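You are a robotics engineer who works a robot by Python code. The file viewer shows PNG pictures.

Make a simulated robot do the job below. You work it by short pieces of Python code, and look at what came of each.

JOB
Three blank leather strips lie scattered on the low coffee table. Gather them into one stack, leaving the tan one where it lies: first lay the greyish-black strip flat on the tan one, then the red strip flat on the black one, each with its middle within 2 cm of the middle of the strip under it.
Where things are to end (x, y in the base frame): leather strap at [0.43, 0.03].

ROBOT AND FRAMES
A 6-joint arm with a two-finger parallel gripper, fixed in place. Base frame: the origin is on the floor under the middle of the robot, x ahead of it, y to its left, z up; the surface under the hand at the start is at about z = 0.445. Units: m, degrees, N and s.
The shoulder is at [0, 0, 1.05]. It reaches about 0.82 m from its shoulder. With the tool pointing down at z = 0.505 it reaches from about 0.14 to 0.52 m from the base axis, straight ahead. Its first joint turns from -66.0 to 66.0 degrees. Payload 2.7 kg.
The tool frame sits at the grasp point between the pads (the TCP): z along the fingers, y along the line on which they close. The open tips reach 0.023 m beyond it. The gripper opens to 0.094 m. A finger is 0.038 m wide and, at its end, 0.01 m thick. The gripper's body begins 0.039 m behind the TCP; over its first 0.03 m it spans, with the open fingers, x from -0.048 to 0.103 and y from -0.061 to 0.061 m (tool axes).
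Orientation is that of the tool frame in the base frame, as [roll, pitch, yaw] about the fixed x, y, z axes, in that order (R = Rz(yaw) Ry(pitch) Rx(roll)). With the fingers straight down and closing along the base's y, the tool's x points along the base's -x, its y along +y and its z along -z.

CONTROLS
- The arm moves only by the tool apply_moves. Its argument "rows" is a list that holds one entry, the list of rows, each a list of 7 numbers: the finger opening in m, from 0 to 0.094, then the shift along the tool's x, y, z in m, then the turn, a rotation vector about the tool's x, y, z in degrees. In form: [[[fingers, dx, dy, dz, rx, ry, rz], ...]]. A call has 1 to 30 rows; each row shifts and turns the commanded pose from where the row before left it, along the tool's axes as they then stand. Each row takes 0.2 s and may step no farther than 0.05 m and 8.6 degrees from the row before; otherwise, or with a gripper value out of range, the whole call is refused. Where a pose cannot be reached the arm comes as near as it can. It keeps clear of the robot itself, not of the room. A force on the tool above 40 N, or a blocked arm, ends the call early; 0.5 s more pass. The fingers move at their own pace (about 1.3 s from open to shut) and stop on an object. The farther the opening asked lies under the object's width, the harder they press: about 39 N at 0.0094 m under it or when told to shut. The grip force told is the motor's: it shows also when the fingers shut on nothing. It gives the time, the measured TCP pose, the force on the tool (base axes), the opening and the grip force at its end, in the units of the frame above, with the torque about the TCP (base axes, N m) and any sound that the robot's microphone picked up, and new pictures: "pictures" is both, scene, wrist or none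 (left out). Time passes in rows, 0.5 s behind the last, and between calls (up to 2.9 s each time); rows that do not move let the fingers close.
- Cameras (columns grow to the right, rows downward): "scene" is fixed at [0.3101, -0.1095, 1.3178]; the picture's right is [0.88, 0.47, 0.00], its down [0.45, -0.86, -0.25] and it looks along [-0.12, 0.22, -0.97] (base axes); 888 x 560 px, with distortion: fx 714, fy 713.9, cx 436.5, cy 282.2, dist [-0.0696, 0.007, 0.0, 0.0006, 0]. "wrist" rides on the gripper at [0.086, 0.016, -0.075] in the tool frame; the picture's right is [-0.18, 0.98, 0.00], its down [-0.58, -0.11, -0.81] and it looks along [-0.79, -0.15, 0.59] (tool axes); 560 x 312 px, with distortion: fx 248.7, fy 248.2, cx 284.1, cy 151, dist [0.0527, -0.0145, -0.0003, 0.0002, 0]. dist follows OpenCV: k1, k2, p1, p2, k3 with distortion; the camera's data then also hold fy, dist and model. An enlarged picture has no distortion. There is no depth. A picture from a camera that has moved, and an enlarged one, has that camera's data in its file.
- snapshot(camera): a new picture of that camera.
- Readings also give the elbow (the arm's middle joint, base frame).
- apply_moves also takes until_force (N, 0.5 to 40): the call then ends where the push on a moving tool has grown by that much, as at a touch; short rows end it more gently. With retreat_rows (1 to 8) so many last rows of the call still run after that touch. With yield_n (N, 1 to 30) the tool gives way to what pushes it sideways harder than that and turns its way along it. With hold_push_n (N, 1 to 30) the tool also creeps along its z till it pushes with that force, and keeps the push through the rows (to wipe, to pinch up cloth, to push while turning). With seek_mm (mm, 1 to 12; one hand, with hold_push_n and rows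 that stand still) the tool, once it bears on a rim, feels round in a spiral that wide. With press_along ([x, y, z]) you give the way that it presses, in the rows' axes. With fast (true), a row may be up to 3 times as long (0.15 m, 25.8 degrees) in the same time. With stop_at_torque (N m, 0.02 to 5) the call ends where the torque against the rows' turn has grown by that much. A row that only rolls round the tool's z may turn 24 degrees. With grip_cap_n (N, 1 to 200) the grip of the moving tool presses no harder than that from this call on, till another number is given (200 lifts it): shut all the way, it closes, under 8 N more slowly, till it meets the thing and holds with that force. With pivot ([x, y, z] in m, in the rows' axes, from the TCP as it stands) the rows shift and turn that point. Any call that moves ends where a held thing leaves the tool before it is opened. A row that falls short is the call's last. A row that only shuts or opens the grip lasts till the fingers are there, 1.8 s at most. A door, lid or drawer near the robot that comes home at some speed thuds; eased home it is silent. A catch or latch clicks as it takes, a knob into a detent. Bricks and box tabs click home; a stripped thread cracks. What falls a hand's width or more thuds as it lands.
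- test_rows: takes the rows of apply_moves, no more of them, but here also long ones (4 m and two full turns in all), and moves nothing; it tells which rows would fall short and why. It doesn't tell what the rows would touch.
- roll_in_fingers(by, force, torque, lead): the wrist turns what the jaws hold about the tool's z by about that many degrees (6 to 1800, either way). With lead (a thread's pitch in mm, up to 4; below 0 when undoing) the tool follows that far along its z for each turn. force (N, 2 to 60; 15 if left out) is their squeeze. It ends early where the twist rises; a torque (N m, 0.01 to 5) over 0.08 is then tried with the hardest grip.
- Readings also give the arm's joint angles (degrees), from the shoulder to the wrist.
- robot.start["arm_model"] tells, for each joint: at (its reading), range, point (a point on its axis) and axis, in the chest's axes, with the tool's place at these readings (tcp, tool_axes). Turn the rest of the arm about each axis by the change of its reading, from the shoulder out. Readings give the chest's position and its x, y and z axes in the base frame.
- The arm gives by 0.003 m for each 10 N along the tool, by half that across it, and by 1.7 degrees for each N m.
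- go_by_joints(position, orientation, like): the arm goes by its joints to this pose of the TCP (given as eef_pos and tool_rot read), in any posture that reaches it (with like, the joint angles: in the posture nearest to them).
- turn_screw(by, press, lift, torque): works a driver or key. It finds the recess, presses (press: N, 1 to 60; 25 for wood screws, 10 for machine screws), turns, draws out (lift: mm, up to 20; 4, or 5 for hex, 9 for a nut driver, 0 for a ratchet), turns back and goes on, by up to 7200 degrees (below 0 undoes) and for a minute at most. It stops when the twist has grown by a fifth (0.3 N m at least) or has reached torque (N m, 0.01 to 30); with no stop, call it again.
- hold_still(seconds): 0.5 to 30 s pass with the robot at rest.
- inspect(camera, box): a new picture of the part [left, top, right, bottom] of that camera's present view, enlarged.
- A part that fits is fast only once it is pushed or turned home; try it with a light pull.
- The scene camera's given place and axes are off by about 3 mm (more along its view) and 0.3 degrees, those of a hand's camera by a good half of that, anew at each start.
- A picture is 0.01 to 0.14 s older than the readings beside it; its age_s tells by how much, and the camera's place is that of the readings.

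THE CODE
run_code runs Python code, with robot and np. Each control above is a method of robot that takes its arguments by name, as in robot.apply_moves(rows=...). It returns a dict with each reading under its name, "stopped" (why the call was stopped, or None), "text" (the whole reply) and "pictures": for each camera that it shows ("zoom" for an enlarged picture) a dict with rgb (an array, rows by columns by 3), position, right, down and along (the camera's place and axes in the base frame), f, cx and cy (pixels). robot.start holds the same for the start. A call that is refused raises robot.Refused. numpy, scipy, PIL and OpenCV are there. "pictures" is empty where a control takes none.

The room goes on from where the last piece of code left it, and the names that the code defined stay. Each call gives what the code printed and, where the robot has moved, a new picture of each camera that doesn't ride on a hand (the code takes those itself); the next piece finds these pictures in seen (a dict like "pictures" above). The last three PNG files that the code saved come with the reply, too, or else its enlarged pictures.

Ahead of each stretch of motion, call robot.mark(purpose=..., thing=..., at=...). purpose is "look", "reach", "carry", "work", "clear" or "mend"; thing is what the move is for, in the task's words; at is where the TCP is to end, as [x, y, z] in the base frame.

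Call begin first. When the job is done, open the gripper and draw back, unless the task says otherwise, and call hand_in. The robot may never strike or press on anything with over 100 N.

Request:
begin()

```text
The code runs in /workdir/runs/start0.
time_s: 0.0
eef_pos: [0.3934, 0.1573, 0.6371]
tool_rot: [179.9, 0.0, -180.0]
wrist_force: [-0.4, -0.2, 0.3]
moment: [-0.02, 0.01, -0.02]
grip_width: 0.094
gripper_force: 0.1
joint angles: [-28.4, 73.6, 0.0, 92.1, 0.3, 14.3, 28.1]
elbow: [0.2771, 0.1504, 1.1146]
chest position: [0.0014, -0.0003, 1.0495]
chest axes: [[1.0, -0.0002, 0.0], [0.0002, 1.0, 0.0], [0.0, 0.0, 1.0]]
at 0 s; pictures: scene
```

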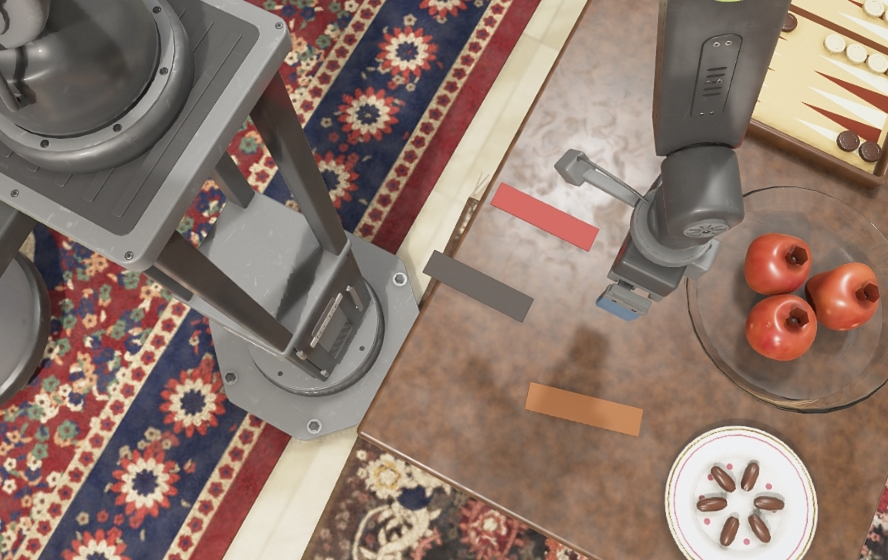

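```python
import numpy as np, cv2
from PIL import Image
print({k:v for k,v in robot.start.items() if k!='pictures'})
p=robot.start['pictures']['scene']
print({k:v for k,v in p.items() if k!='rgb'})
r=robot.inspect(camera='scene',box=[400,160,680,460])
z=r['pictures']['zoom']; print({k:v for k,v in z.items() if k!='rgb'}, z['rgb'].shape)
Image.fromarray(z['rgb']).save('z1.png')
w=robot.snapshot(camera='wrist')['pictures']['wrist']; print({k:v for k,v in w.items() if k!='rgb'})
Image.fromarray(w['rgb']).resize((1120,624)).save('w.png')
```

```text
{'stopped': None, 'text': 'time_s: 0.0\neef_pos: [0.3934, 0.1573, 0.6371]\ntool_rot: [179.9, 0.0, -180.0]\nwrist_force: [-0.4, -0.2, 0.3]\nmoment: [-0.02, 0.01, -0.02]\ngrip_width: 0.094\ngripper_force: 0.1\njoint angles: [-28.4, 73.6, 0.0, 92.1, 0.3, 14.3, 28.1]\nelbow: [0.2771, 0.1504, 1.1146]\nchest position: [0.0014, -0.0003, 1.0495]\nchest axes: [[1.0, -0.0002, 0.0], [0.0002, 1.0, 0.0], [0.0, 0.0, 1.0]]', 'time_s': 0.0, 'eef_pos': [0.3934, 0.1573, 0.6371], 'tool_rot': [179.9, 0.0, -180.0], 'wrist_force': [-0.4, -0.2, 0.3], 'moment': [-0.02, 0.01, -0.02], 'grip_width': 0.094, 'gripper_force': 0.1, 'joint angles': [-28.4, 73.6, 0.0, 92.1, 0.3, 14.3, 28.1], 'elbow': [0.2771, 0.1504, 1.1146], 'chest position': [0.0014, -0.0003, 1.0495], 'chest axes': [[1.0, -0.0002, 0.0], [0.0002, 1.0, 0.0], [0.0, 0.0, 1.0]], 'arm_model': {'at': [-28.39, 73.64, 0.0, 92.09, 0.35, 14.27, 28.06], 'range': [[-64.0, 64.0], [-84.0, 118.0], [0.0, 0.0], [2.0, 147.0], [-164.0, 164.0], [-115.0, 115.0], [-172.0, 172.0]], 'point': [[0.0, 0.0, -0.117], [0.0, 0.0, 0.0], [0.081, 0.0438, 0.027], [0.2771, 0.1498, 0.0631], [0.3234, 0.1748, -0.0292], [0.3934, 0.1574, -0.2402], [0.3934, 0.1575, -0.3052]], 'axis': [[0.0, 0.0, -1.0], [-0.4755, 0.8797, 0.0], [0.0, 0.0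, 0.0], [-0.4755, 0.8797, 0.0], [0.2169, 0.1173, -0.9691], [-0.4704, 0.8825, 0.0015], [-0.0006, 0.0014, -1.0]], 'slides': [False, False, False, False, False, False, False], 'tcp': [0.3933, 0.1577, -0.4122], 'tool_axes': [[-1.0, 0.0, 0.0006], [0.0, 1.0, 0.0014], [-0.0006, 0.0014, -1.0]]}}
{'position': array([ 0.3101, -0.1095,  1.3178]), 'right': array([0.8842, 0.4672, 0.    ]), 'down': array([ 0.4524, -0.8562, -0.2495]), 'along': array([-0.1166,  0.2206, -0.9684]), 'f': 714.0, 'cx': 436.5, 'cy': 282.2, 'fy': 713.9, 'dist': array([-0.0696,  0.007 ,  0.    ,  0.0006,  0.    ]), 'model': 'radial', 'age_s': 0.024}
{'position': array([ 0.3101, -0.1095,  1.3178]), 'right': array([0.8842, 0.4672, 0.    ]), 'down': array([ 0.4524, -0.8562, -0.2495]), 'along': array([-0.1166,  0.2206, -0.9684]), 'f': 1322.8, 'cx': 249.6, 'cy': 228.6, 'age_s': 0.024} (562, 888, 3)
{'position': array([0.306 , 0.1739, 0.7128]), 'right': array([0.1836, 0.983 , 0.0023]), 'down': array([ 0.5819, -0.1107,  0.8057]), 'along': array([ 0.7922, -0.1466, -0.5924]), 'f': 248.7, 'cx': 284.1, 'cy': 151.0, 'fy': 248.2, 'dist': array([ 0.0527, -0.0145, -0.0003,  0.0002,  0.    ]), 'model': 'radial', 'age_s': 0.042}
at 0 s; pictures: z1.png, w.png
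```

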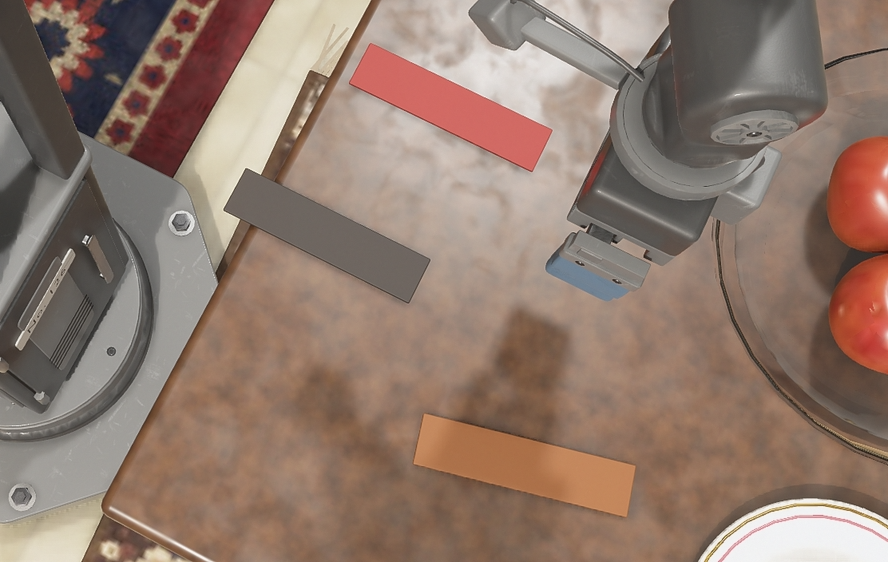

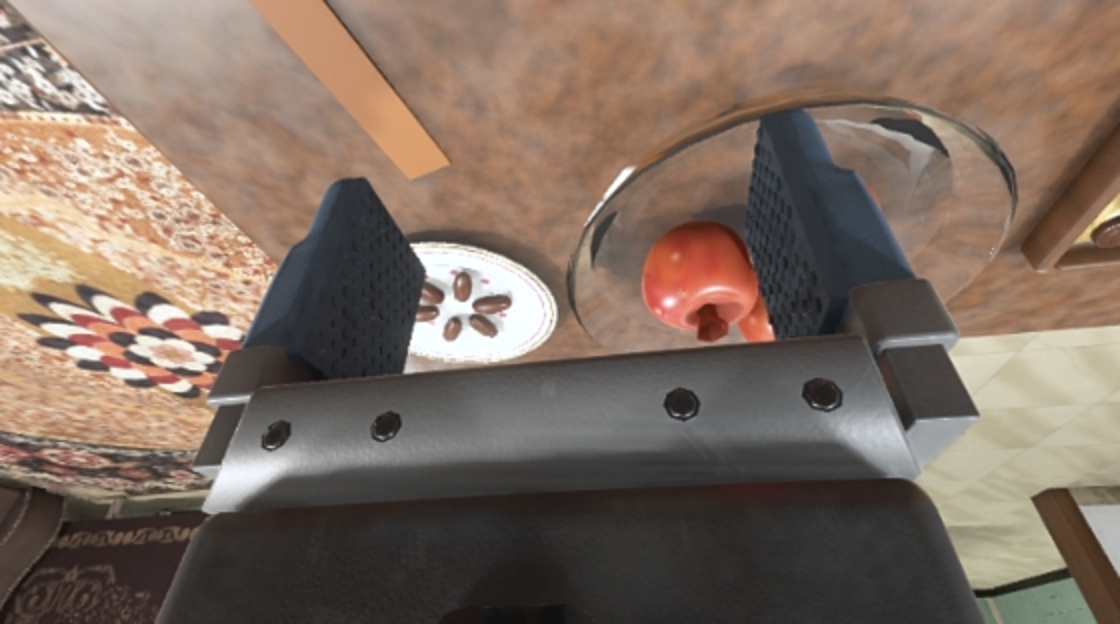

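```python
def ray(p,u,v):
    fy=p.get('fy',p['f'])
    if 'dist' in p and p['dist'] is not None:
        K=np.array([[p['f'],0,p['cx']],[0,fy,p['cy']],[0,0,1]])
        x,y=cv2.undistortPoints(np.array([[[u,v]]],float),K,np.array(p['dist'],float))[0,0]
    else:
        x,y=(u-p['cx'])/p['f'],(v-p['cy'])/fy
    d=np.array(p['along'])+x*np.array(p['right'])+y*np.array(p['down'])
    return np.array(p['position']),d/np.linalg.norm(d)
def onz(p,u,v,z=0.445):
    o,d=ray(p,u,v); return o+d*(z-o[2])/d[2]
def proj(p,X):
    X=np.array(X)-p['position']; c=np.array([X@p['right'],X@p['down'],X@p['along']])
    fy=p.get('fy',p['f'])
    K=np.array([[p['f'],0,p['cx']],[0,fy,p['cy']],[0,0,1]])
    return cv2.projectPoints(c[None],np.zeros(3),np.zeros(3),K,np.array(p.get('dist',np.zeros(5)),float))[0].ravel()
Z={}
for n,b in dict(black=[410,240,550,330],red=[475,172,615,262],tan=[515,365,655,455]).items():
    Z[n]=robot.inspect(camera='scene',box=b)['pictures']['zoom']
    Image.fromarray(Z[n]['rgb']).save(n+'.png')
```

```text
at 0 s; pictures: black.png, red.png, tan.png
```

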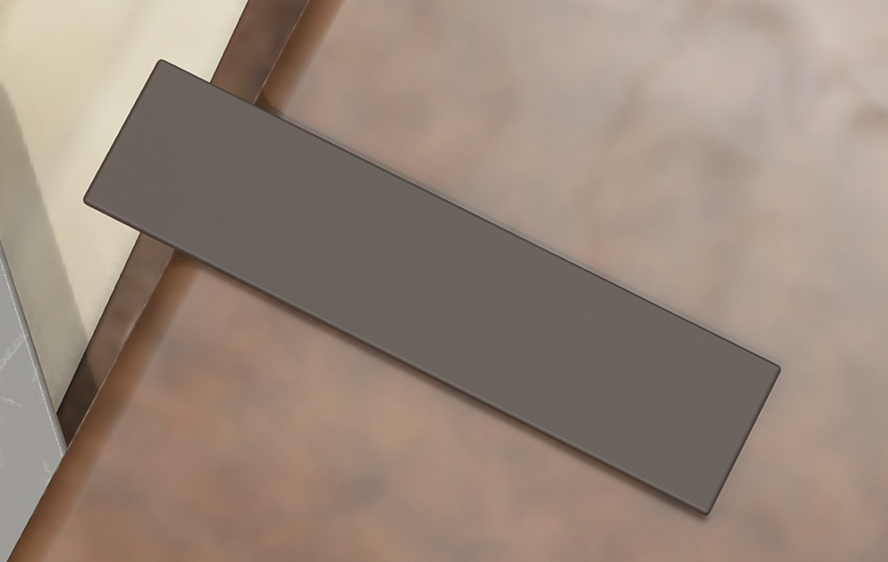

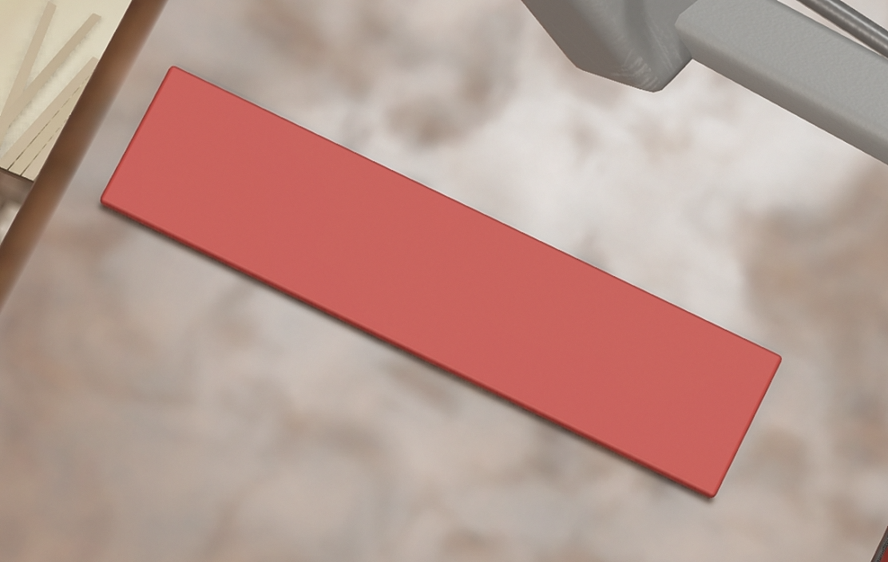

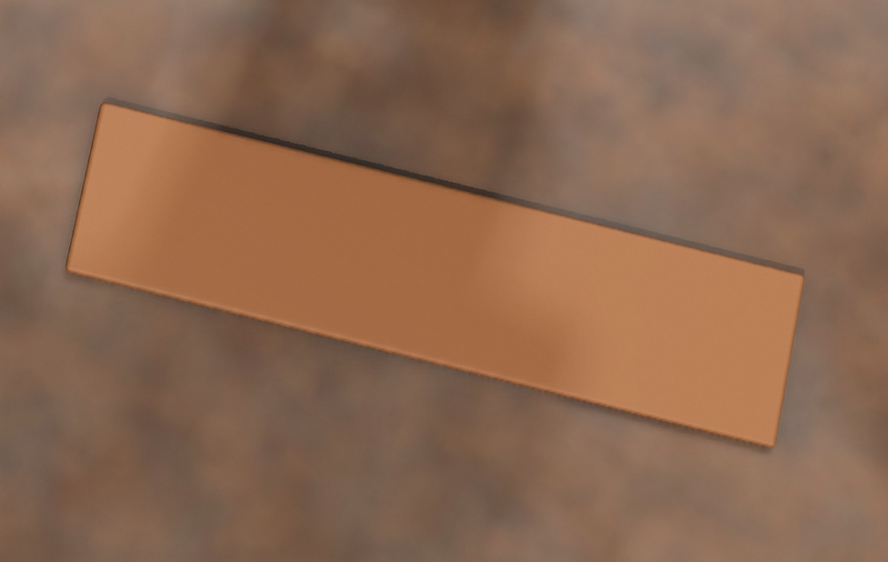

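```python
C=dict(black=[(160,58),(782,367),(709,514),(82,201)],red=[(172,65),(783,356),(714,495),(100,200)],tan=[(102,101),(805,275),(773,446),(66,269)])
S={}
for n in C:
    P=np.array([onz(Z[n],*c,0.448) for c in C[n]])
    c=P.mean(0); a=(P[1]-P[0]+P[2]-P[3])/2; b=(P[0]-P[3]+P[1]-P[2])/2
    S[n]=dict(c=c,yaw=np.degrees(np.arctan2(a[1],a[0])),P=P)
    print(n,P.round(4),c.round(4),np.linalg.norm(a),np.linalg.norm(b),S[n]['yaw'])
print('edge',onz(Z['black'],65,457),onz(Z['black'],305,0))
# tan's end in the wrist picture
for (u,v),P,c in zip([(451/2,164/2),(410/2,180/2)],[S['tan']['P'][1],S['tan']['P'][2]],C['tan'][1:3]):
    print(onz(w,u,v,0.448),P)
    o1,d1=ray(w,u,v);o2,d2=ray(Z['tan'],*c)
    t=np.linalg.lstsq(np.c_[d1,-d2],o2-o1,rcond=None)[0]; print(' tri',o1+t[0]*d1,o2+t[1]*d2)
z=robot.inspect(camera='wrist',box=[140,20,280,110])['pictures']['zoom'];Image.fromarray(z['rgb']).save('a.png')
z2=robot.inspect(camera='scene',box=[570,240,690,330])['pictures']['zoom'];Image.fromarray(z2['rgb']).save('b.png')
z3=robot.inspect(camera='wrist',box=[330,40,500,180])['pictures']['zoom'];Image.fromarray(z3['rgb']).save('c.png')
```

```text
black [[0.1829 0.1258 0.448 ]
 [0.3235 0.1268 0.448 ]
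 [0.3238 0.093  0.448 ]
 [0.1831 0.0917 0.448 ]] [0.2534 0.1093 0.448 ] 0.14064458803708665 0.03396114398646939 0.4902733548610415
red [[0.2174 0.248  0.448 ]
 [0.358  0.2493 0.448 ]
 [0.358  0.2154 0.448 ]
 [0.2176 0.214  0.448 ]] [0.2877 0.2317 0.448 ] 0.1405062443552578 0.03401189406140295 0.5617533538895428
tan [[ 0.3645  0.0317  0.448 ]
 [ 0.5013  0.0655  0.448 ]
 [ 0.509   0.0325  0.448 ]
 [ 0.3726 -0.0012  0.448 ]] [0.4369 0.0321 0.448 ] 0.1407033025075138 0.033876131539881546 13.873385252944862
edge [0.20474132 0.04393273 0.445     ] [0.20303437 0.15154904 0.445     ]
[0.49713443 0.0614934  0.448     ] [0.50129448 0.06547787 0.448     ]
 tri [0.49670781 0.0617443  0.44859104] [0.50081997 0.06504361 0.45015868]
[0.50469188 0.02974828 0.448     ] [0.50900428 0.03246438 0.448     ]
 tri [0.50500521 0.02952096 0.44758242] [0.50879714 0.03231653 0.44890584]
at 0 s; pictures: a.png, b.png, c.png
```

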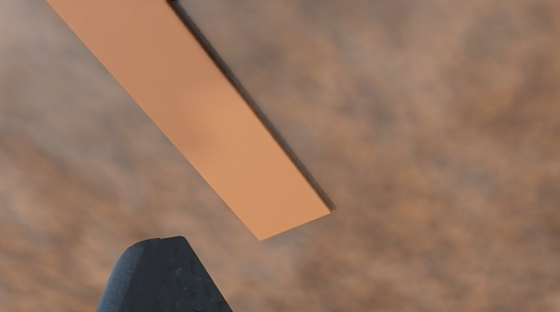

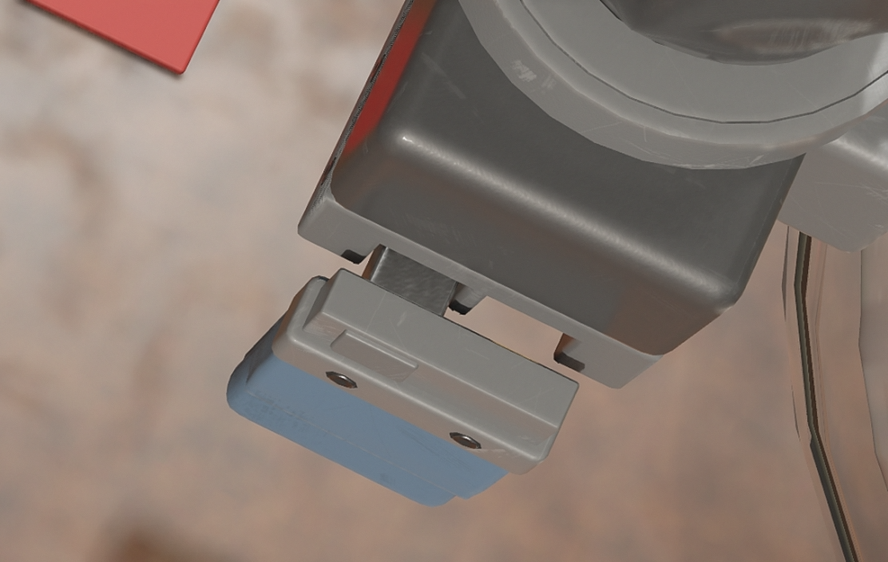

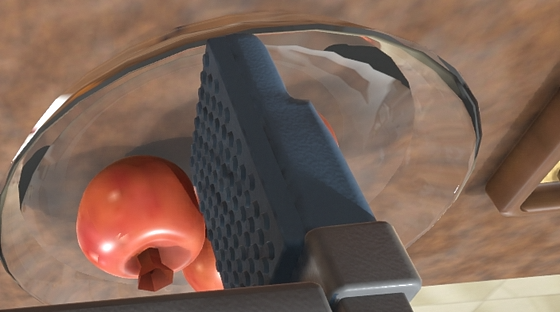

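```python
from scipy.spatial.transform import Rotation as Ro
state=dict(robot.start)
def Rof(r): return Ro.from_euler('xyz',r['tool_rot'],degrees=True)
def Rdown(yaw): return Ro.from_euler('xyz',[180,0,180+yaw],degrees=True)
def mkrows(P,Rs,G,p0=None,R0=None):
    p=np.array(state['eef_pos'] if p0 is None else p0,float); R=Rof(state) if R0 is None else R0; rows=[]
    for q,Q,g in zip(P,Rs,G):
        d=R.inv().apply(np.array(q)-p); rv=(R.inv()*Q).as_rotvec(degrees=True)
        rows.append([float(g),*map(float,d),*map(float,rv)]); p=np.array(q);R=Q
    return rows
def path(ctrl,yaw,g,n):
    # Bezier from the present pose through control points, eased along its length
    from math import comb
    pts=np.array([state['eef_pos']]+list(ctrl),float); k=len(pts)-1
    t=np.linspace(0,1,400); B=sum(comb(k,i)*((1-t)**(k-i)*t**i)[:,None]*pts[i] for i in range(k+1))
    L=np.r_[0,np.cumsum(np.linalg.norm(np.diff(B,axis=0),axis=1))]
    s=np.arange(1,n+1)/n; s=(1-np.cos(np.pi*s))/2
    P=np.array([np.interp(s*L[-1],L,B[:,j]) for j in range(3)]).T
    R0=Rof(state); rv=(R0.inv()*Rdown(yaw)).as_rotvec()
    return mkrows(P,[R0*Ro.from_rotvec(rv*x) for x in s],[g]*n)
def run(rows,**k):
    global state
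    state=robot.apply_moves(rows=[rows],**k); print(state['text']); return state
tgt=[0.2505,0.1072,0.495]
rows=path([[0.27,0.113,0.60],tgt],0.5,0.06,10)
t=robot.test_rows(rows=[rows+[[0.06,0,0,0.027,0,0,0]]]); print(t['text'])
```

```text
every row is in reach
at 0 s; pictures: scene
```

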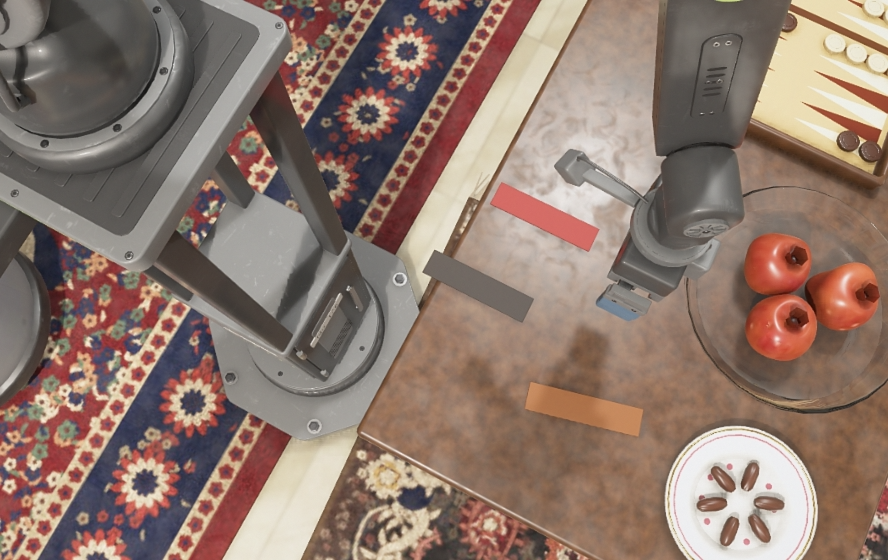

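```python
for zz in (0.8,0.85,0.9): print(zz,onz(p,290,25,zz).round(3),onz(p,140,270,zz).round(3))
for zz in (0.3,0.4,0.5): print(zz,onz(p,350,245,zz).round(3),onz(p,285,357,zz).round(3))
robot.mark(purpose='reach',thing='greyish-black leather strip',at=[0.2505,0.1072,0.468])
r=run(rows,pictures='wrist')
w1=r['pictures']['wrist'];Image.fromarray(w1['rgb']).resize((1120,624),Image.LANCZOS).save('w.png')
```

```text
0.8 [0.035 0.148 0.8  ] [ 0.043 -0.089  0.8  ]
0.85 [0.062 0.123 0.85 ] [ 0.069 -0.091  0.85 ]
0.9 [0.088 0.098 0.9  ] [ 0.095 -0.093  0.9  ]
0.3 [0.046 0.113 0.3  ] [ 0.047 -0.078  0.3  ]
0.4 [0.072 0.091 0.4  ] [ 0.073 -0.081  0.4  ]
0.5 [0.098 0.069 0.5  ] [ 0.098 -0.084  0.5  ]
time_s: 2.5
eef_pos: [0.2528, 0.1092, 0.4945]
tool_rot: [-179.9, 0.1, -179.4]
wrist_force: [0.9, 0.2, -0.4]
moment: [-0.01, 0.01, 0.02]
grip_width: 0.0601
gripper_force: 0.1
joint angles: [-33.6, 96.5, 0.0, 96.5, 0.3, -13.1, 32.9]
elbow: [0.2621, 0.1746, 0.9872]
joints allow a turn about the tool's z of: [140.0, -200.0]
chest position: [0.0014, -0.0003, 1.0495]
chest axes: [[1.0, 0.0, 0.0], [0.0, 1.0, 0.0], [0.0, 0.0, 1.0]]
at 3 s; pictures: scene, w.png
```

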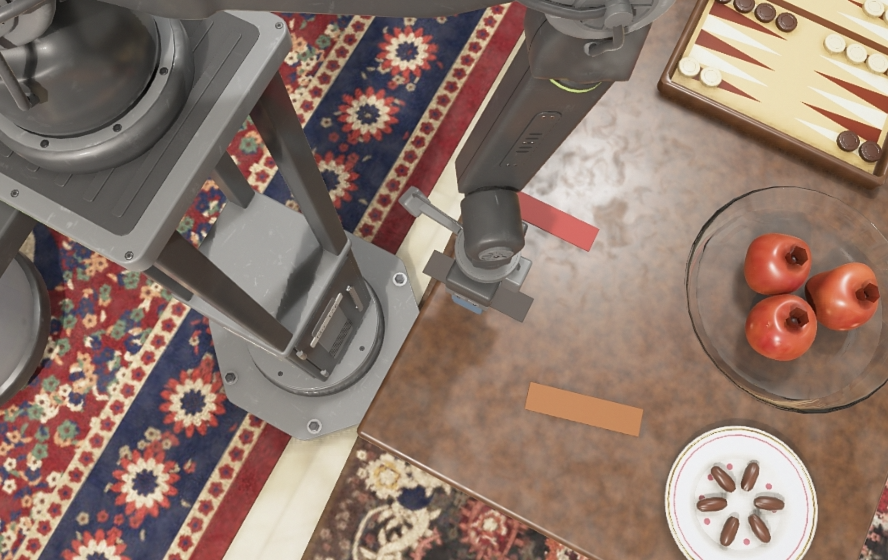

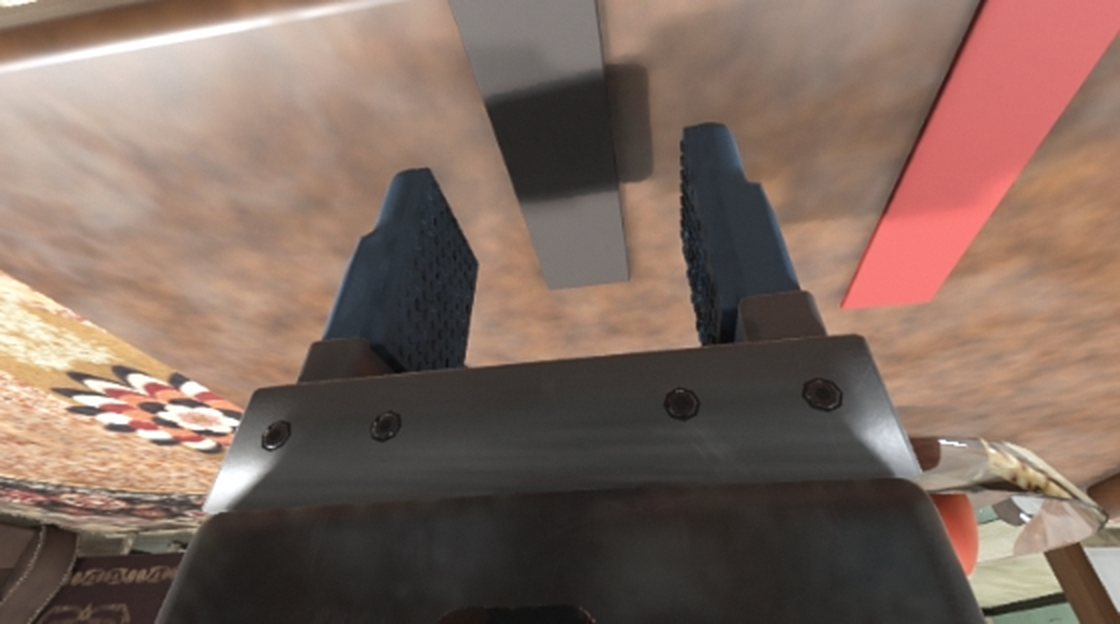

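```python
r=robot.inspect(camera='wrist',box=[200,0,480,160]); print(r['text'])
z=r['pictures']['zoom'];Image.fromarray(z['rgb']).resize((1120,624),Image.LANCZOS).save('a.png'); print({k:v for k,v in z.items() if k!='rgb'},z['rgb'].shape)
print(w1['position'])
def tri(pa,a,pb,b):
    o1,d1=ray(pa,*a);o2,d2=ray(pb,*b)
    t=np.linalg.lstsq(np.c_[d1,-d2],o2-o1,rcond=None)[0]; return (o1+t[0]*d1).round(4),(o2+t[1]*d2).round(4)
for n,i,uv in [('black',1,(628,280)),('black',2,(550,290)),('red',1,(931,302)),('red',2,(842,308))]:
    uv=(np.array(uv)-.5)/2
    print(n,onz(w1,*uv,0.448).round(4),S[n]['P'][i].round(4),tri(w1,uv,Z[n],C[n][i]))
for uv in [(448,2),(596,2),(984,2)]: print(onz(w1,*(np.array(uv)-.5)/2,0.448).round(4))
```

```text
1.98 times; it has an f, cx and cy of its own
{'position': array([0.1644, 0.1247, 0.5702]), 'right': array([ 1.762e-01,  9.843e-01, -8.000e-04]), 'down': array([ 0.581 , -0.1034,  0.8073]), 'along': array([ 0.7946, -0.1426, -0.5901]), 'f': 492.6, 'cx': 173.7, 'cy': 293.8, 'age_s': 0.034} (312, 560, 3)
[0.1644 0.1247 0.5702]
black [0.3183 0.1207 0.448 ] [0.3235 0.1268 0.448 ] (array([0.322 , 0.1206, 0.4451]), array([0.3236, 0.1271, 0.4469]))
black [0.3192 0.0893 0.448 ] [0.3238 0.093  0.448 ] (array([0.3219, 0.0887, 0.4459]), array([0.3238, 0.0933, 0.447 ]))
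red [0.3544 0.24   0.448 ] [0.358  0.2493 0.448 ] (array([0.3603, 0.2436, 0.4442]), array([0.358 , 0.2499, 0.4467]))
red [0.3527 0.2065 0.448 ] [0.358  0.2154 0.448 ] (array([0.3594, 0.2094, 0.4437]), array([0.3581, 0.2161, 0.4461]))
[0.211  0.0886 0.448 ]
[0.2167 0.1215 0.448 ]
[0.2332 0.2063 0.448 ]
at 3 s; pictures: a.png
```

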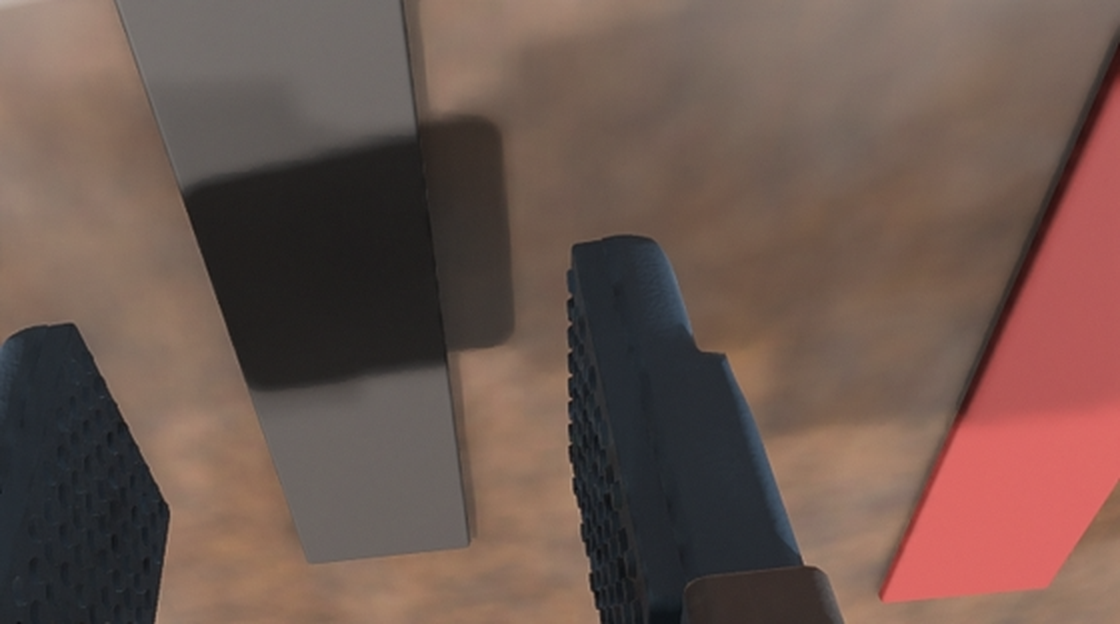

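```python
robot.mark(purpose='reach',thing='greyish-black leather strip',at=[0.252,0.1053,0.468])
rows=[[0.06,0,-0.001,0.0048,0,0,0]]*4+[[0.06,0,0,0.003,0,0,0]]+[[0.06,0,0,0.001,0,0,0]]*12
r=run(rows,until_force=3,pictures='wrist')
w2=r['pictures']['wrist'];Image.fromarray(w2['rgb']).resize((1120,624),Image.LANCZOS).save('w.png');print(w2['position'])
```

```text
time_s: 5.7
eef_pos: [0.2504, 0.1031, 0.4686]
tool_rot: [-179.9, 0.0, -179.4]
wrist_force: [-0.7, 0.5, 0.1]
moment: [0.04, 0.01, 0.02]
grip_width: 0.0601
gripper_force: 0.0
joint angles: [-32.8, 101.5, 0.0, 90.9, 0.2, -12.5, 32.1]
elbow: [0.2599, 0.1675, 0.96]
joints allow a turn about the tool's z of: [140.0, -200.0]
chest position: [0.0014, -0.0003, 1.0495]
chest axes: [[1.0, 0.0, 0.0], [0.0, 1.0, 0.0], [0.0, 0.0, 1.0]]
stopped in row 13: the force on the tool changed by as much as was asked; the commanded pose now lies on the row's line, as far along as the tool got
[0.1633 0.1183 0.542 ]
at 6 s; pictures: scene, w.png
```

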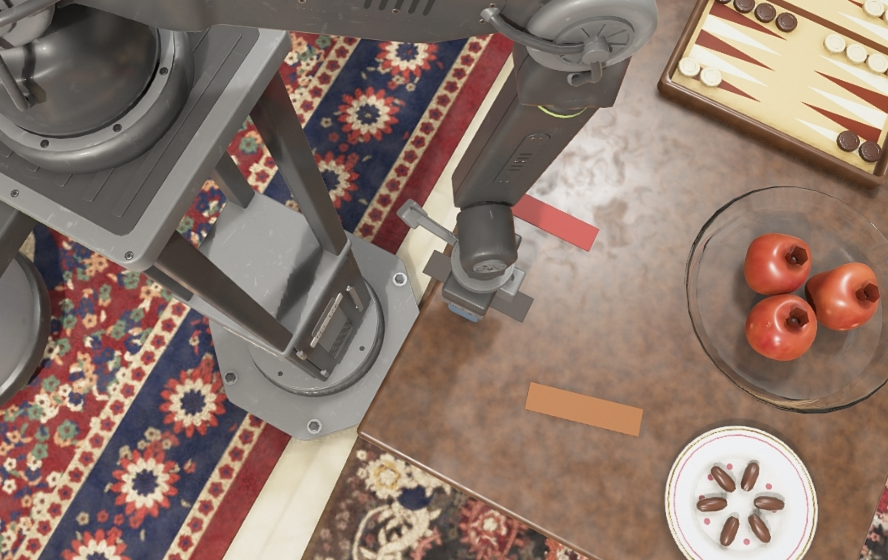

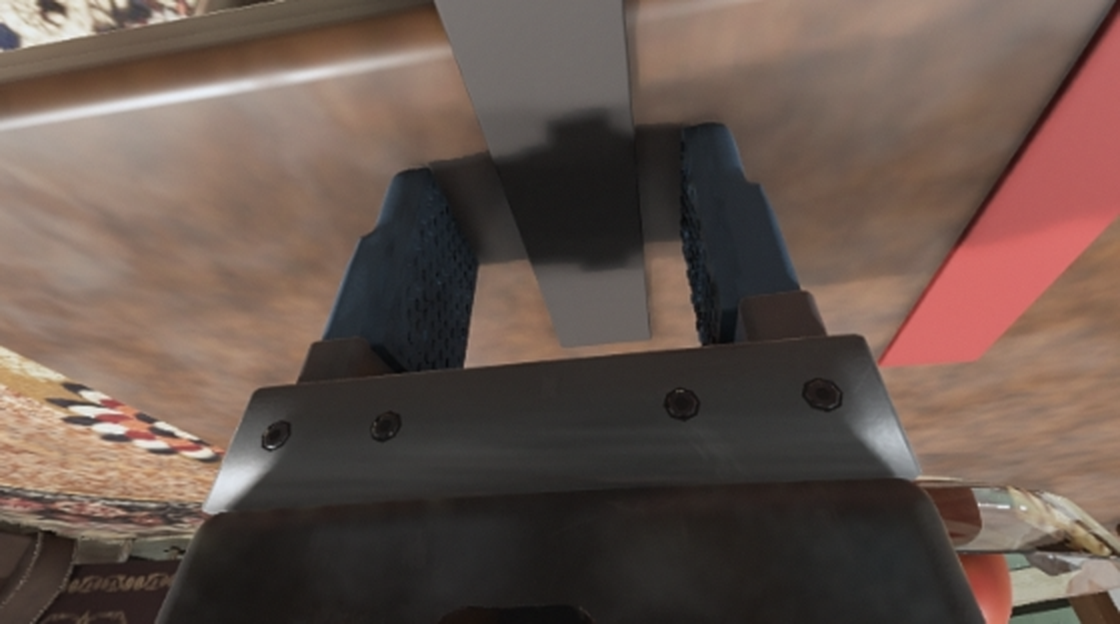

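```python
z=robot.inspect(camera='wrist',box=[190,45,380,150])['pictures']['zoom'];Image.fromarray(z['rgb']).resize((1120,624),Image.LANCZOS).save('a.png')
zz=robot.inspect(camera='wrist',box=[430,130,520,190])['pictures']['zoom'];Image.fromarray(zz['rgb']).resize((1120,624),Image.LANCZOS).save('b.png')
```

```text
at 6 s; pictures: a.png, b.png
```

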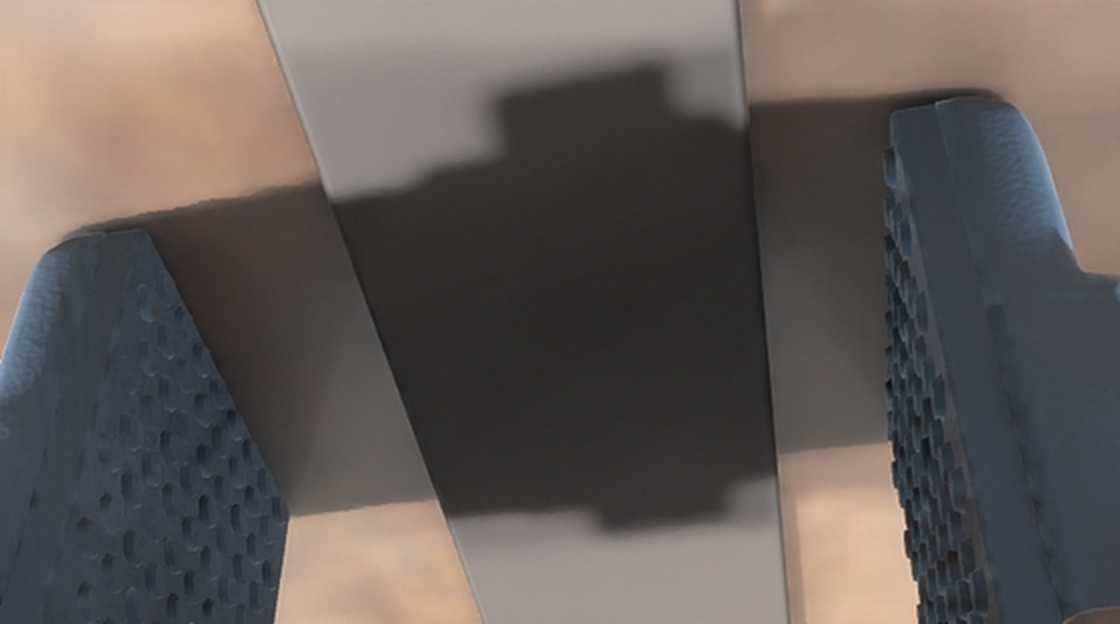

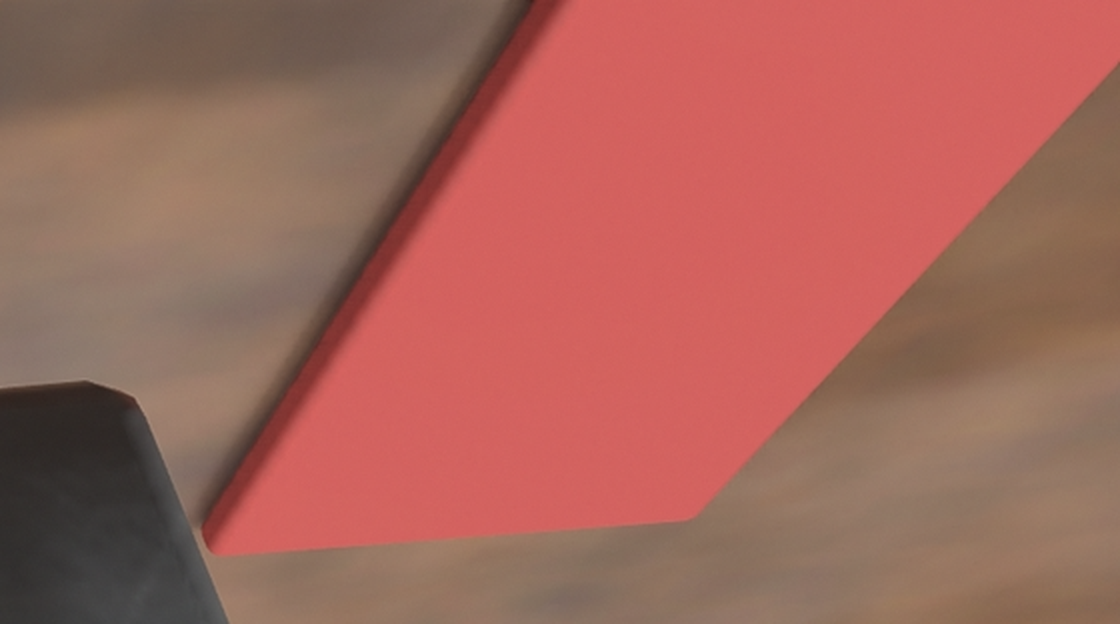

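```python
r=run([[0.0,0,0,0,0,0,0]],grip_cap_n=14,pictures='wrist')
w2=r['pictures']['wrist'];Image.fromarray(w2['rgb']).resize((1120,624),Image.LANCZOS).save('w.png');print(w2['position'])
```

```text
time_s: 8.4
eef_pos: [0.2501, 0.1036, 0.4687]
tool_rot: [-179.9, 0.1, -179.4]
wrist_force: [0.9, 0.9, -0.3]
mean force: [0.12, 0.0, -0.1]
moment: [0.01, 0.02, -0.01]
grip_width: 0.0332
gripper_force: 11.1
joint angles: [-32.9, 101.5, 0.0, 90.9, 0.2, -12.5, 32.2]
elbow: [0.2599, 0.1675, 0.96]
joints allow a turn about the tool's z of: [140.0, -200.0]
chest position: [0.0014, -0.0003, 1.0495]
chest axes: [[1.0, 0.0, 0.0], [0.0, 1.0, 0.0], [0.0, 0.0, 1.0]]
[0.1629 0.1188 0.5421]
at 8 s; pictures: scene, w.png
```

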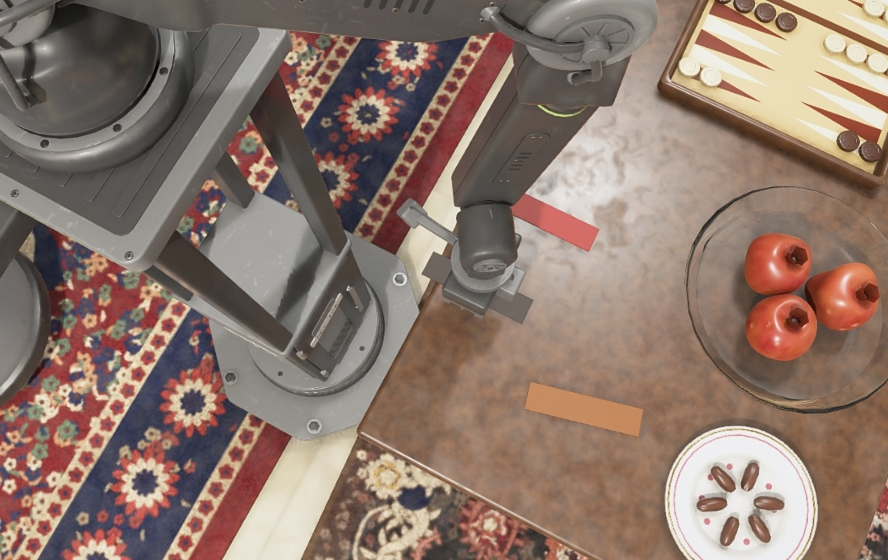

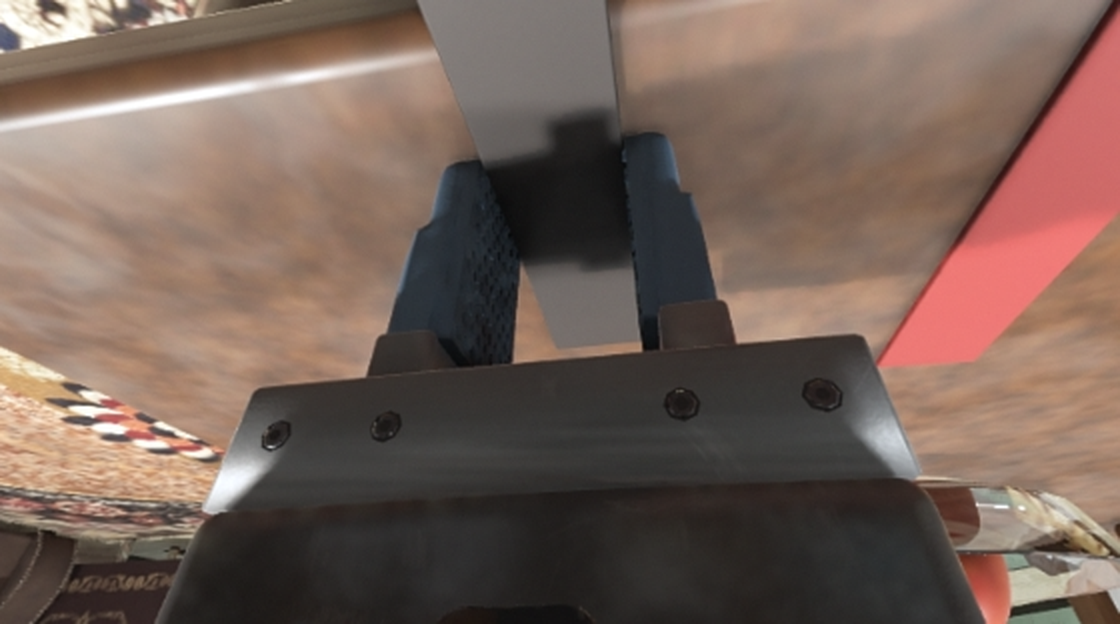

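```python
robot.mark(purpose='carry',thing='greyish-black leather strip',at=[0.4336,0.0292,0.472])
e=np.array(state['eef_pos'])
rows=path([e+[0,0,0.10],[0.42,0.035,0.57],[0.4336,0.0292,0.502]],14.0,0.0,14)
r=run(rows,pictures='wrist')
w3=r['pictures']['wrist'];Image.fromarray(w3['rgb']).resize((1120,624),Image.LANCZOS).save('w.png');print(w3['position'])
z=robot.inspect(camera='scene',box=[505,350,685,464])['pictures']['zoom'];Image.fromarray(z['rgb']).save('a.png')
```

```text
time_s: 11.6
eef_pos: [0.433, 0.029, 0.5006]
tool_rot: [179.8, -0.3, -166.0]
wrist_force: [-0.4, 0.2, 0.4]
moment: [-0.01, 0.02, 0.0]
grip_width: 0.0332
gripper_force: 10.9
joint angles: [-10.2, 99.3, 0.0, 63.6, 0.8, 17.3, -4.5]
elbow: [0.3051, 0.0535, 0.9691]
joints allow a turn about the tool's z of: [170.0, -170.0]
chest position: [0.0014, -0.0003, 1.0495]
chest axes: [[1.0, 0.0, 0.0], [0.0, 1.0, 0.0], [0.0, 0.0, 1.0]]
[0.3451 0.024  0.5746]
at 12 s; pictures: scene, w.png, a.png
```

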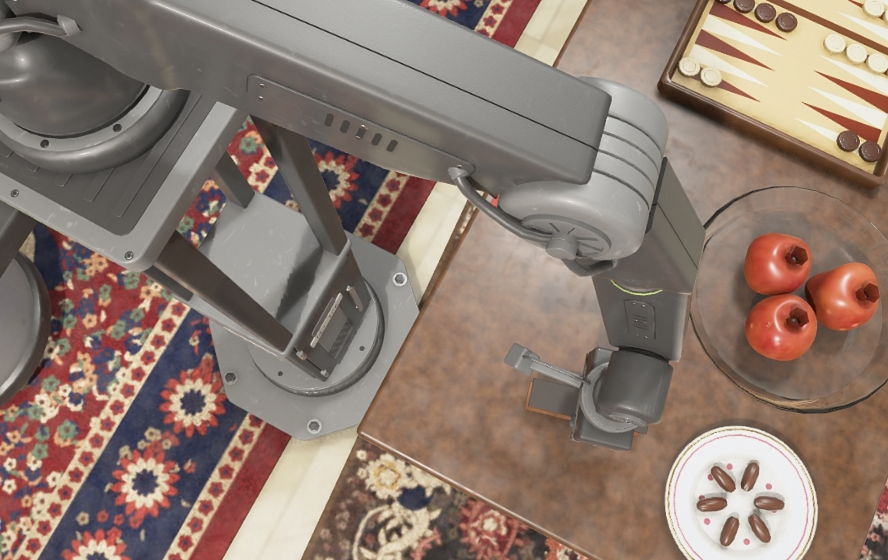

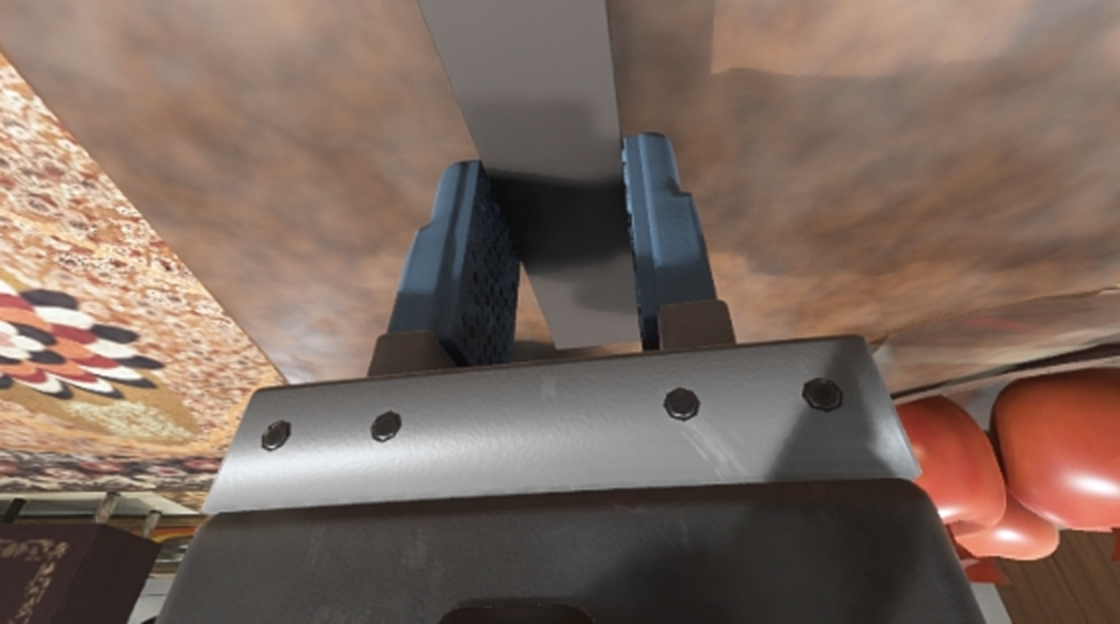

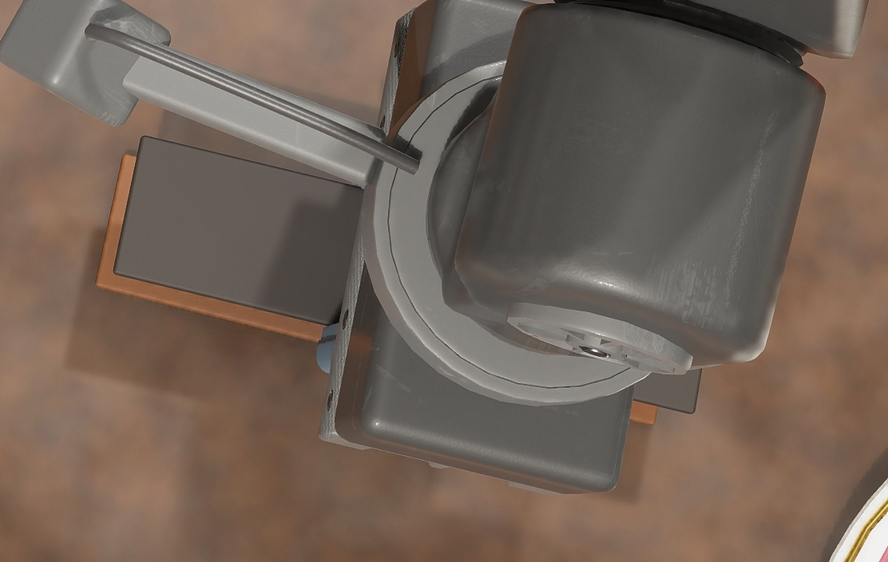

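```python
h=0.448+0.0322
for uv,i in [((142,135),0),((113,274),3),((695,414),2)]:
    print(onz(z,*uv,h).round(4),S['tan']['P'][i].round(4),(S['tan']['P'][i]-onz(z,*uv,h)).round(4))
for uv in [(123,153),(96,286),(654,424)]: print(onz(z,*uv,0.448).round(4))
```

```text
[0.3645 0.0323 0.4802] [0.3645 0.0317 0.448 ] [-0.     -0.0006 -0.0322]
[ 0.3729 -0.0009  0.4802] [ 0.3726 -0.0012  0.448 ] [-0.0003 -0.0003 -0.0322]
[0.5094 0.0341 0.4802] [0.509  0.0325 0.448 ] [-0.0004 -0.0016 -0.0322]
[0.3644 0.0314 0.448 ]
[ 0.3729 -0.0014  0.448 ]
[0.5091 0.0327 0.448 ]
at 12 s; pictures: none, as the robot has not moved
```

```python
rows=[[0.0,0,-0.00016,0.0048,0,0,0]]*5+[[0.0,0,0,0.0025,0,0,0]]+[[0.0,0,0,0.0008,0,0,0]]*9
r=run(rows,until_force=2.5,pictures='wrist')
w3=r['pictures']['wrist'];Image.fromarray(w3['rgb']).resize((1120,624),Image.LANCZOS).save('w.png');print(w3['position'])
z=robot.inspect(camera='scene',box=[505,350,685,464])['pictures']['zoom'];Image.fromarray(z['rgb']).save('a.png')
```

```text
time_s: 14.6
eef_pos: [0.4342, 0.0274, 0.4701]
tool_rot: [179.8, -0.1, -165.9]
wrist_force: [-0.1, 1.3, 0.6]
moment: [0.01, -0.09, 0.0]
grip_width: 0.0332
gripper_force: 11.5
joint angles: [-10.1, 105.9, 0.0, 54.6, 0.6, 19.7, -4.4]
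elbow: [0.2931, 0.0551, 0.9337]
joints allow a turn about the tool's z of: [170.0, -170.0]
chest position: [0.0014, -0.0003, 1.0495]
chest axes: [[1.0, 0.0, 0.0], [0.0, 1.0, 0.0], [0.0, 0.0, 1.0]]
stopped in row 13: the force on the tool changed by as much as was asked; the commanded pose now lies on the row's line, as far along as the tool got
[0.3467 0.0225 0.5454]
at 15 s; pictures: scene, w.png, a.png
```

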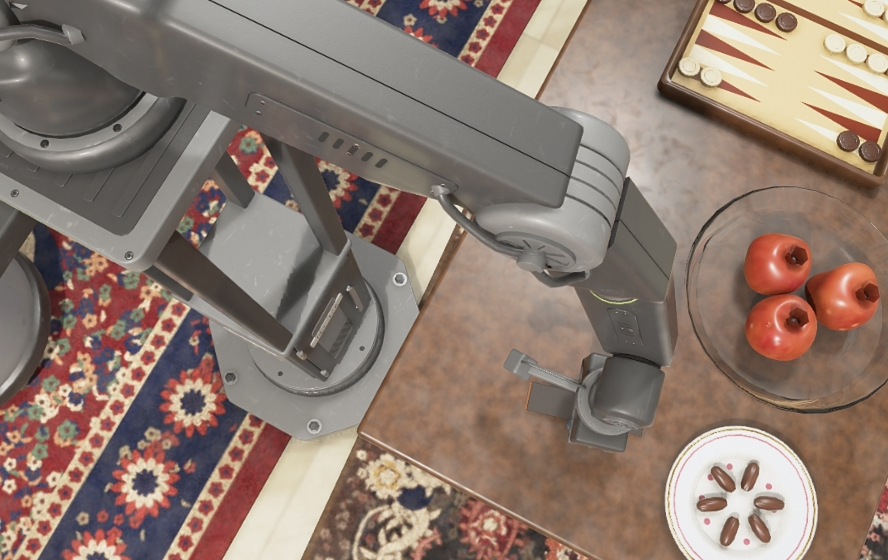

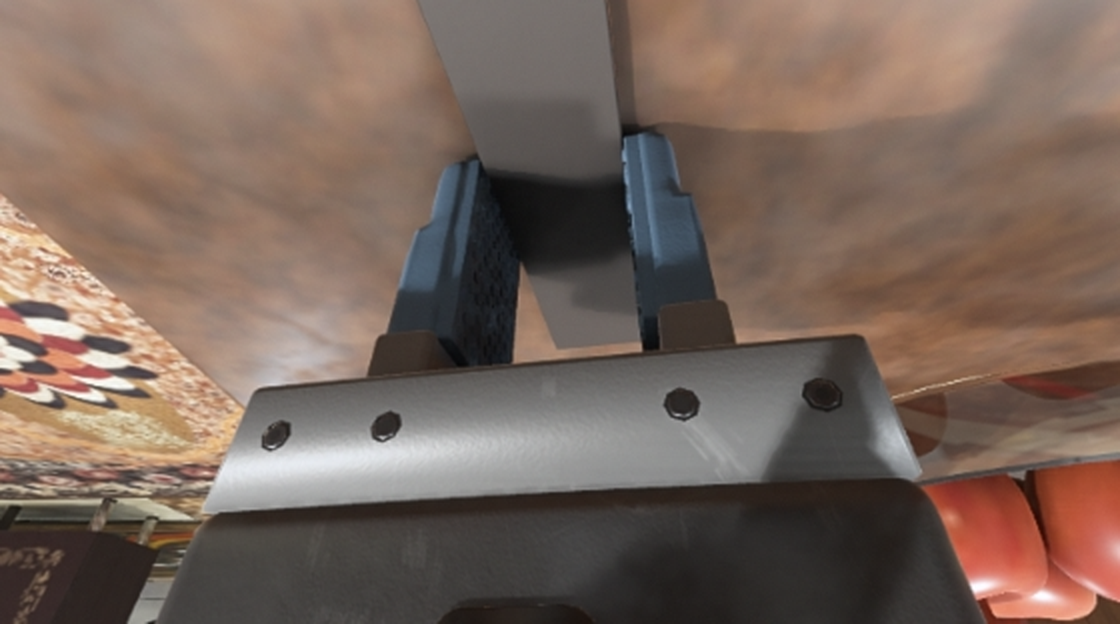

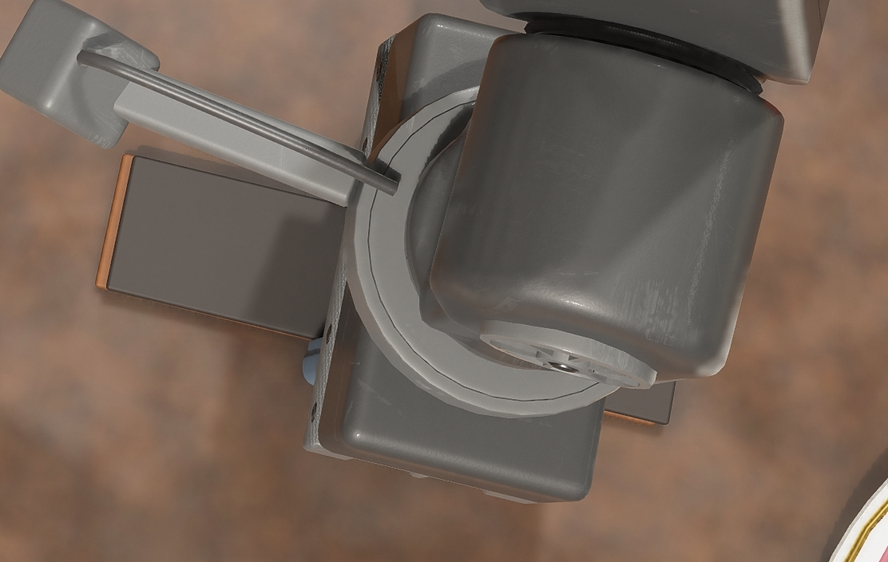

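```python
robot.mark(purpose='clear',thing='greyish-black leather strip',at=list(state['eef_pos']))
r=run([[0.06,0,0,0,0,0,0]])
assert r['grip_width']>0.05
robot.mark(purpose='reach',thing='red leather strip',at=[0.2848,0.2275,0.468])
e=np.array(state['eef_pos'])
rows=path([e+[0,0,0.09],[0.295,0.215,0.56],[0.2848,0.2275,0.492]],0.6,0.06,12)
r=run(rows,pictures='wrist')
w4=r['pictures']['wrist'];Image.fromarray(w4['rgb']).resize((1120,624),Image.LANCZOS).save('w.png');print(w4['position'])
zb=robot.inspect(camera='scene',box=[515,365,655,455])['pictures']['zoom'];Image.fromarray(zb['rgb']).save('a.png')
```

```text
time_s: 15.8
eef_pos: [0.4342, 0.0274, 0.4701]
tool_rot: [179.8, -0.1, -165.9]
wrist_force: [0.1, -0.3, 0.6]
mean force: [-0.13, 0.02, 0.13]
moment: [-0.01, 0.01, -0.02]
grip_width: 0.0604
gripper_force: 0.1
joint angles: [-10.1, 105.9, 0.0, 54.6, 0.6, 19.7, -4.4]
elbow: [0.2931, 0.0551, 0.9337]
joints allow a turn about the tool's z of: [170.0, -170.0]
chest position: [0.0014, -0.0003, 1.0495]
chest axes: [[1.0, 0.0, 0.0], [0.0, 1.0, 0.0], [0.0, 0.0, 1.0]]
time_s: 18.6
eef_pos: [0.2841, 0.2274, 0.4945]
tool_rot: [-179.8, -0.2, -179.5]
wrist_force: [-0.1, 0.9, 0.0]
moment: [-0.03, 0.01, -0.03]
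grip_width: 0.0604
gripper_force: 0.0
joint angles: [-46.4, 96.9, 0.0, 80.0, -1.7, 3.5, 47.6]
elbow: [0.2166, 0.2278, 0.9844]
joints allow a turn about the tool's z of: [130.0, -250.0]
chest position: [0.0014, -0.0003, 1.0495]
chest axes: [[1.0, 0.0, 0.0], [0.0, 1.0, 0.0], [0.0, 0.0, 1.0]]
[0.197  0.2422 0.5694]
at 19 s; pictures: scene, w.png, a.png
```

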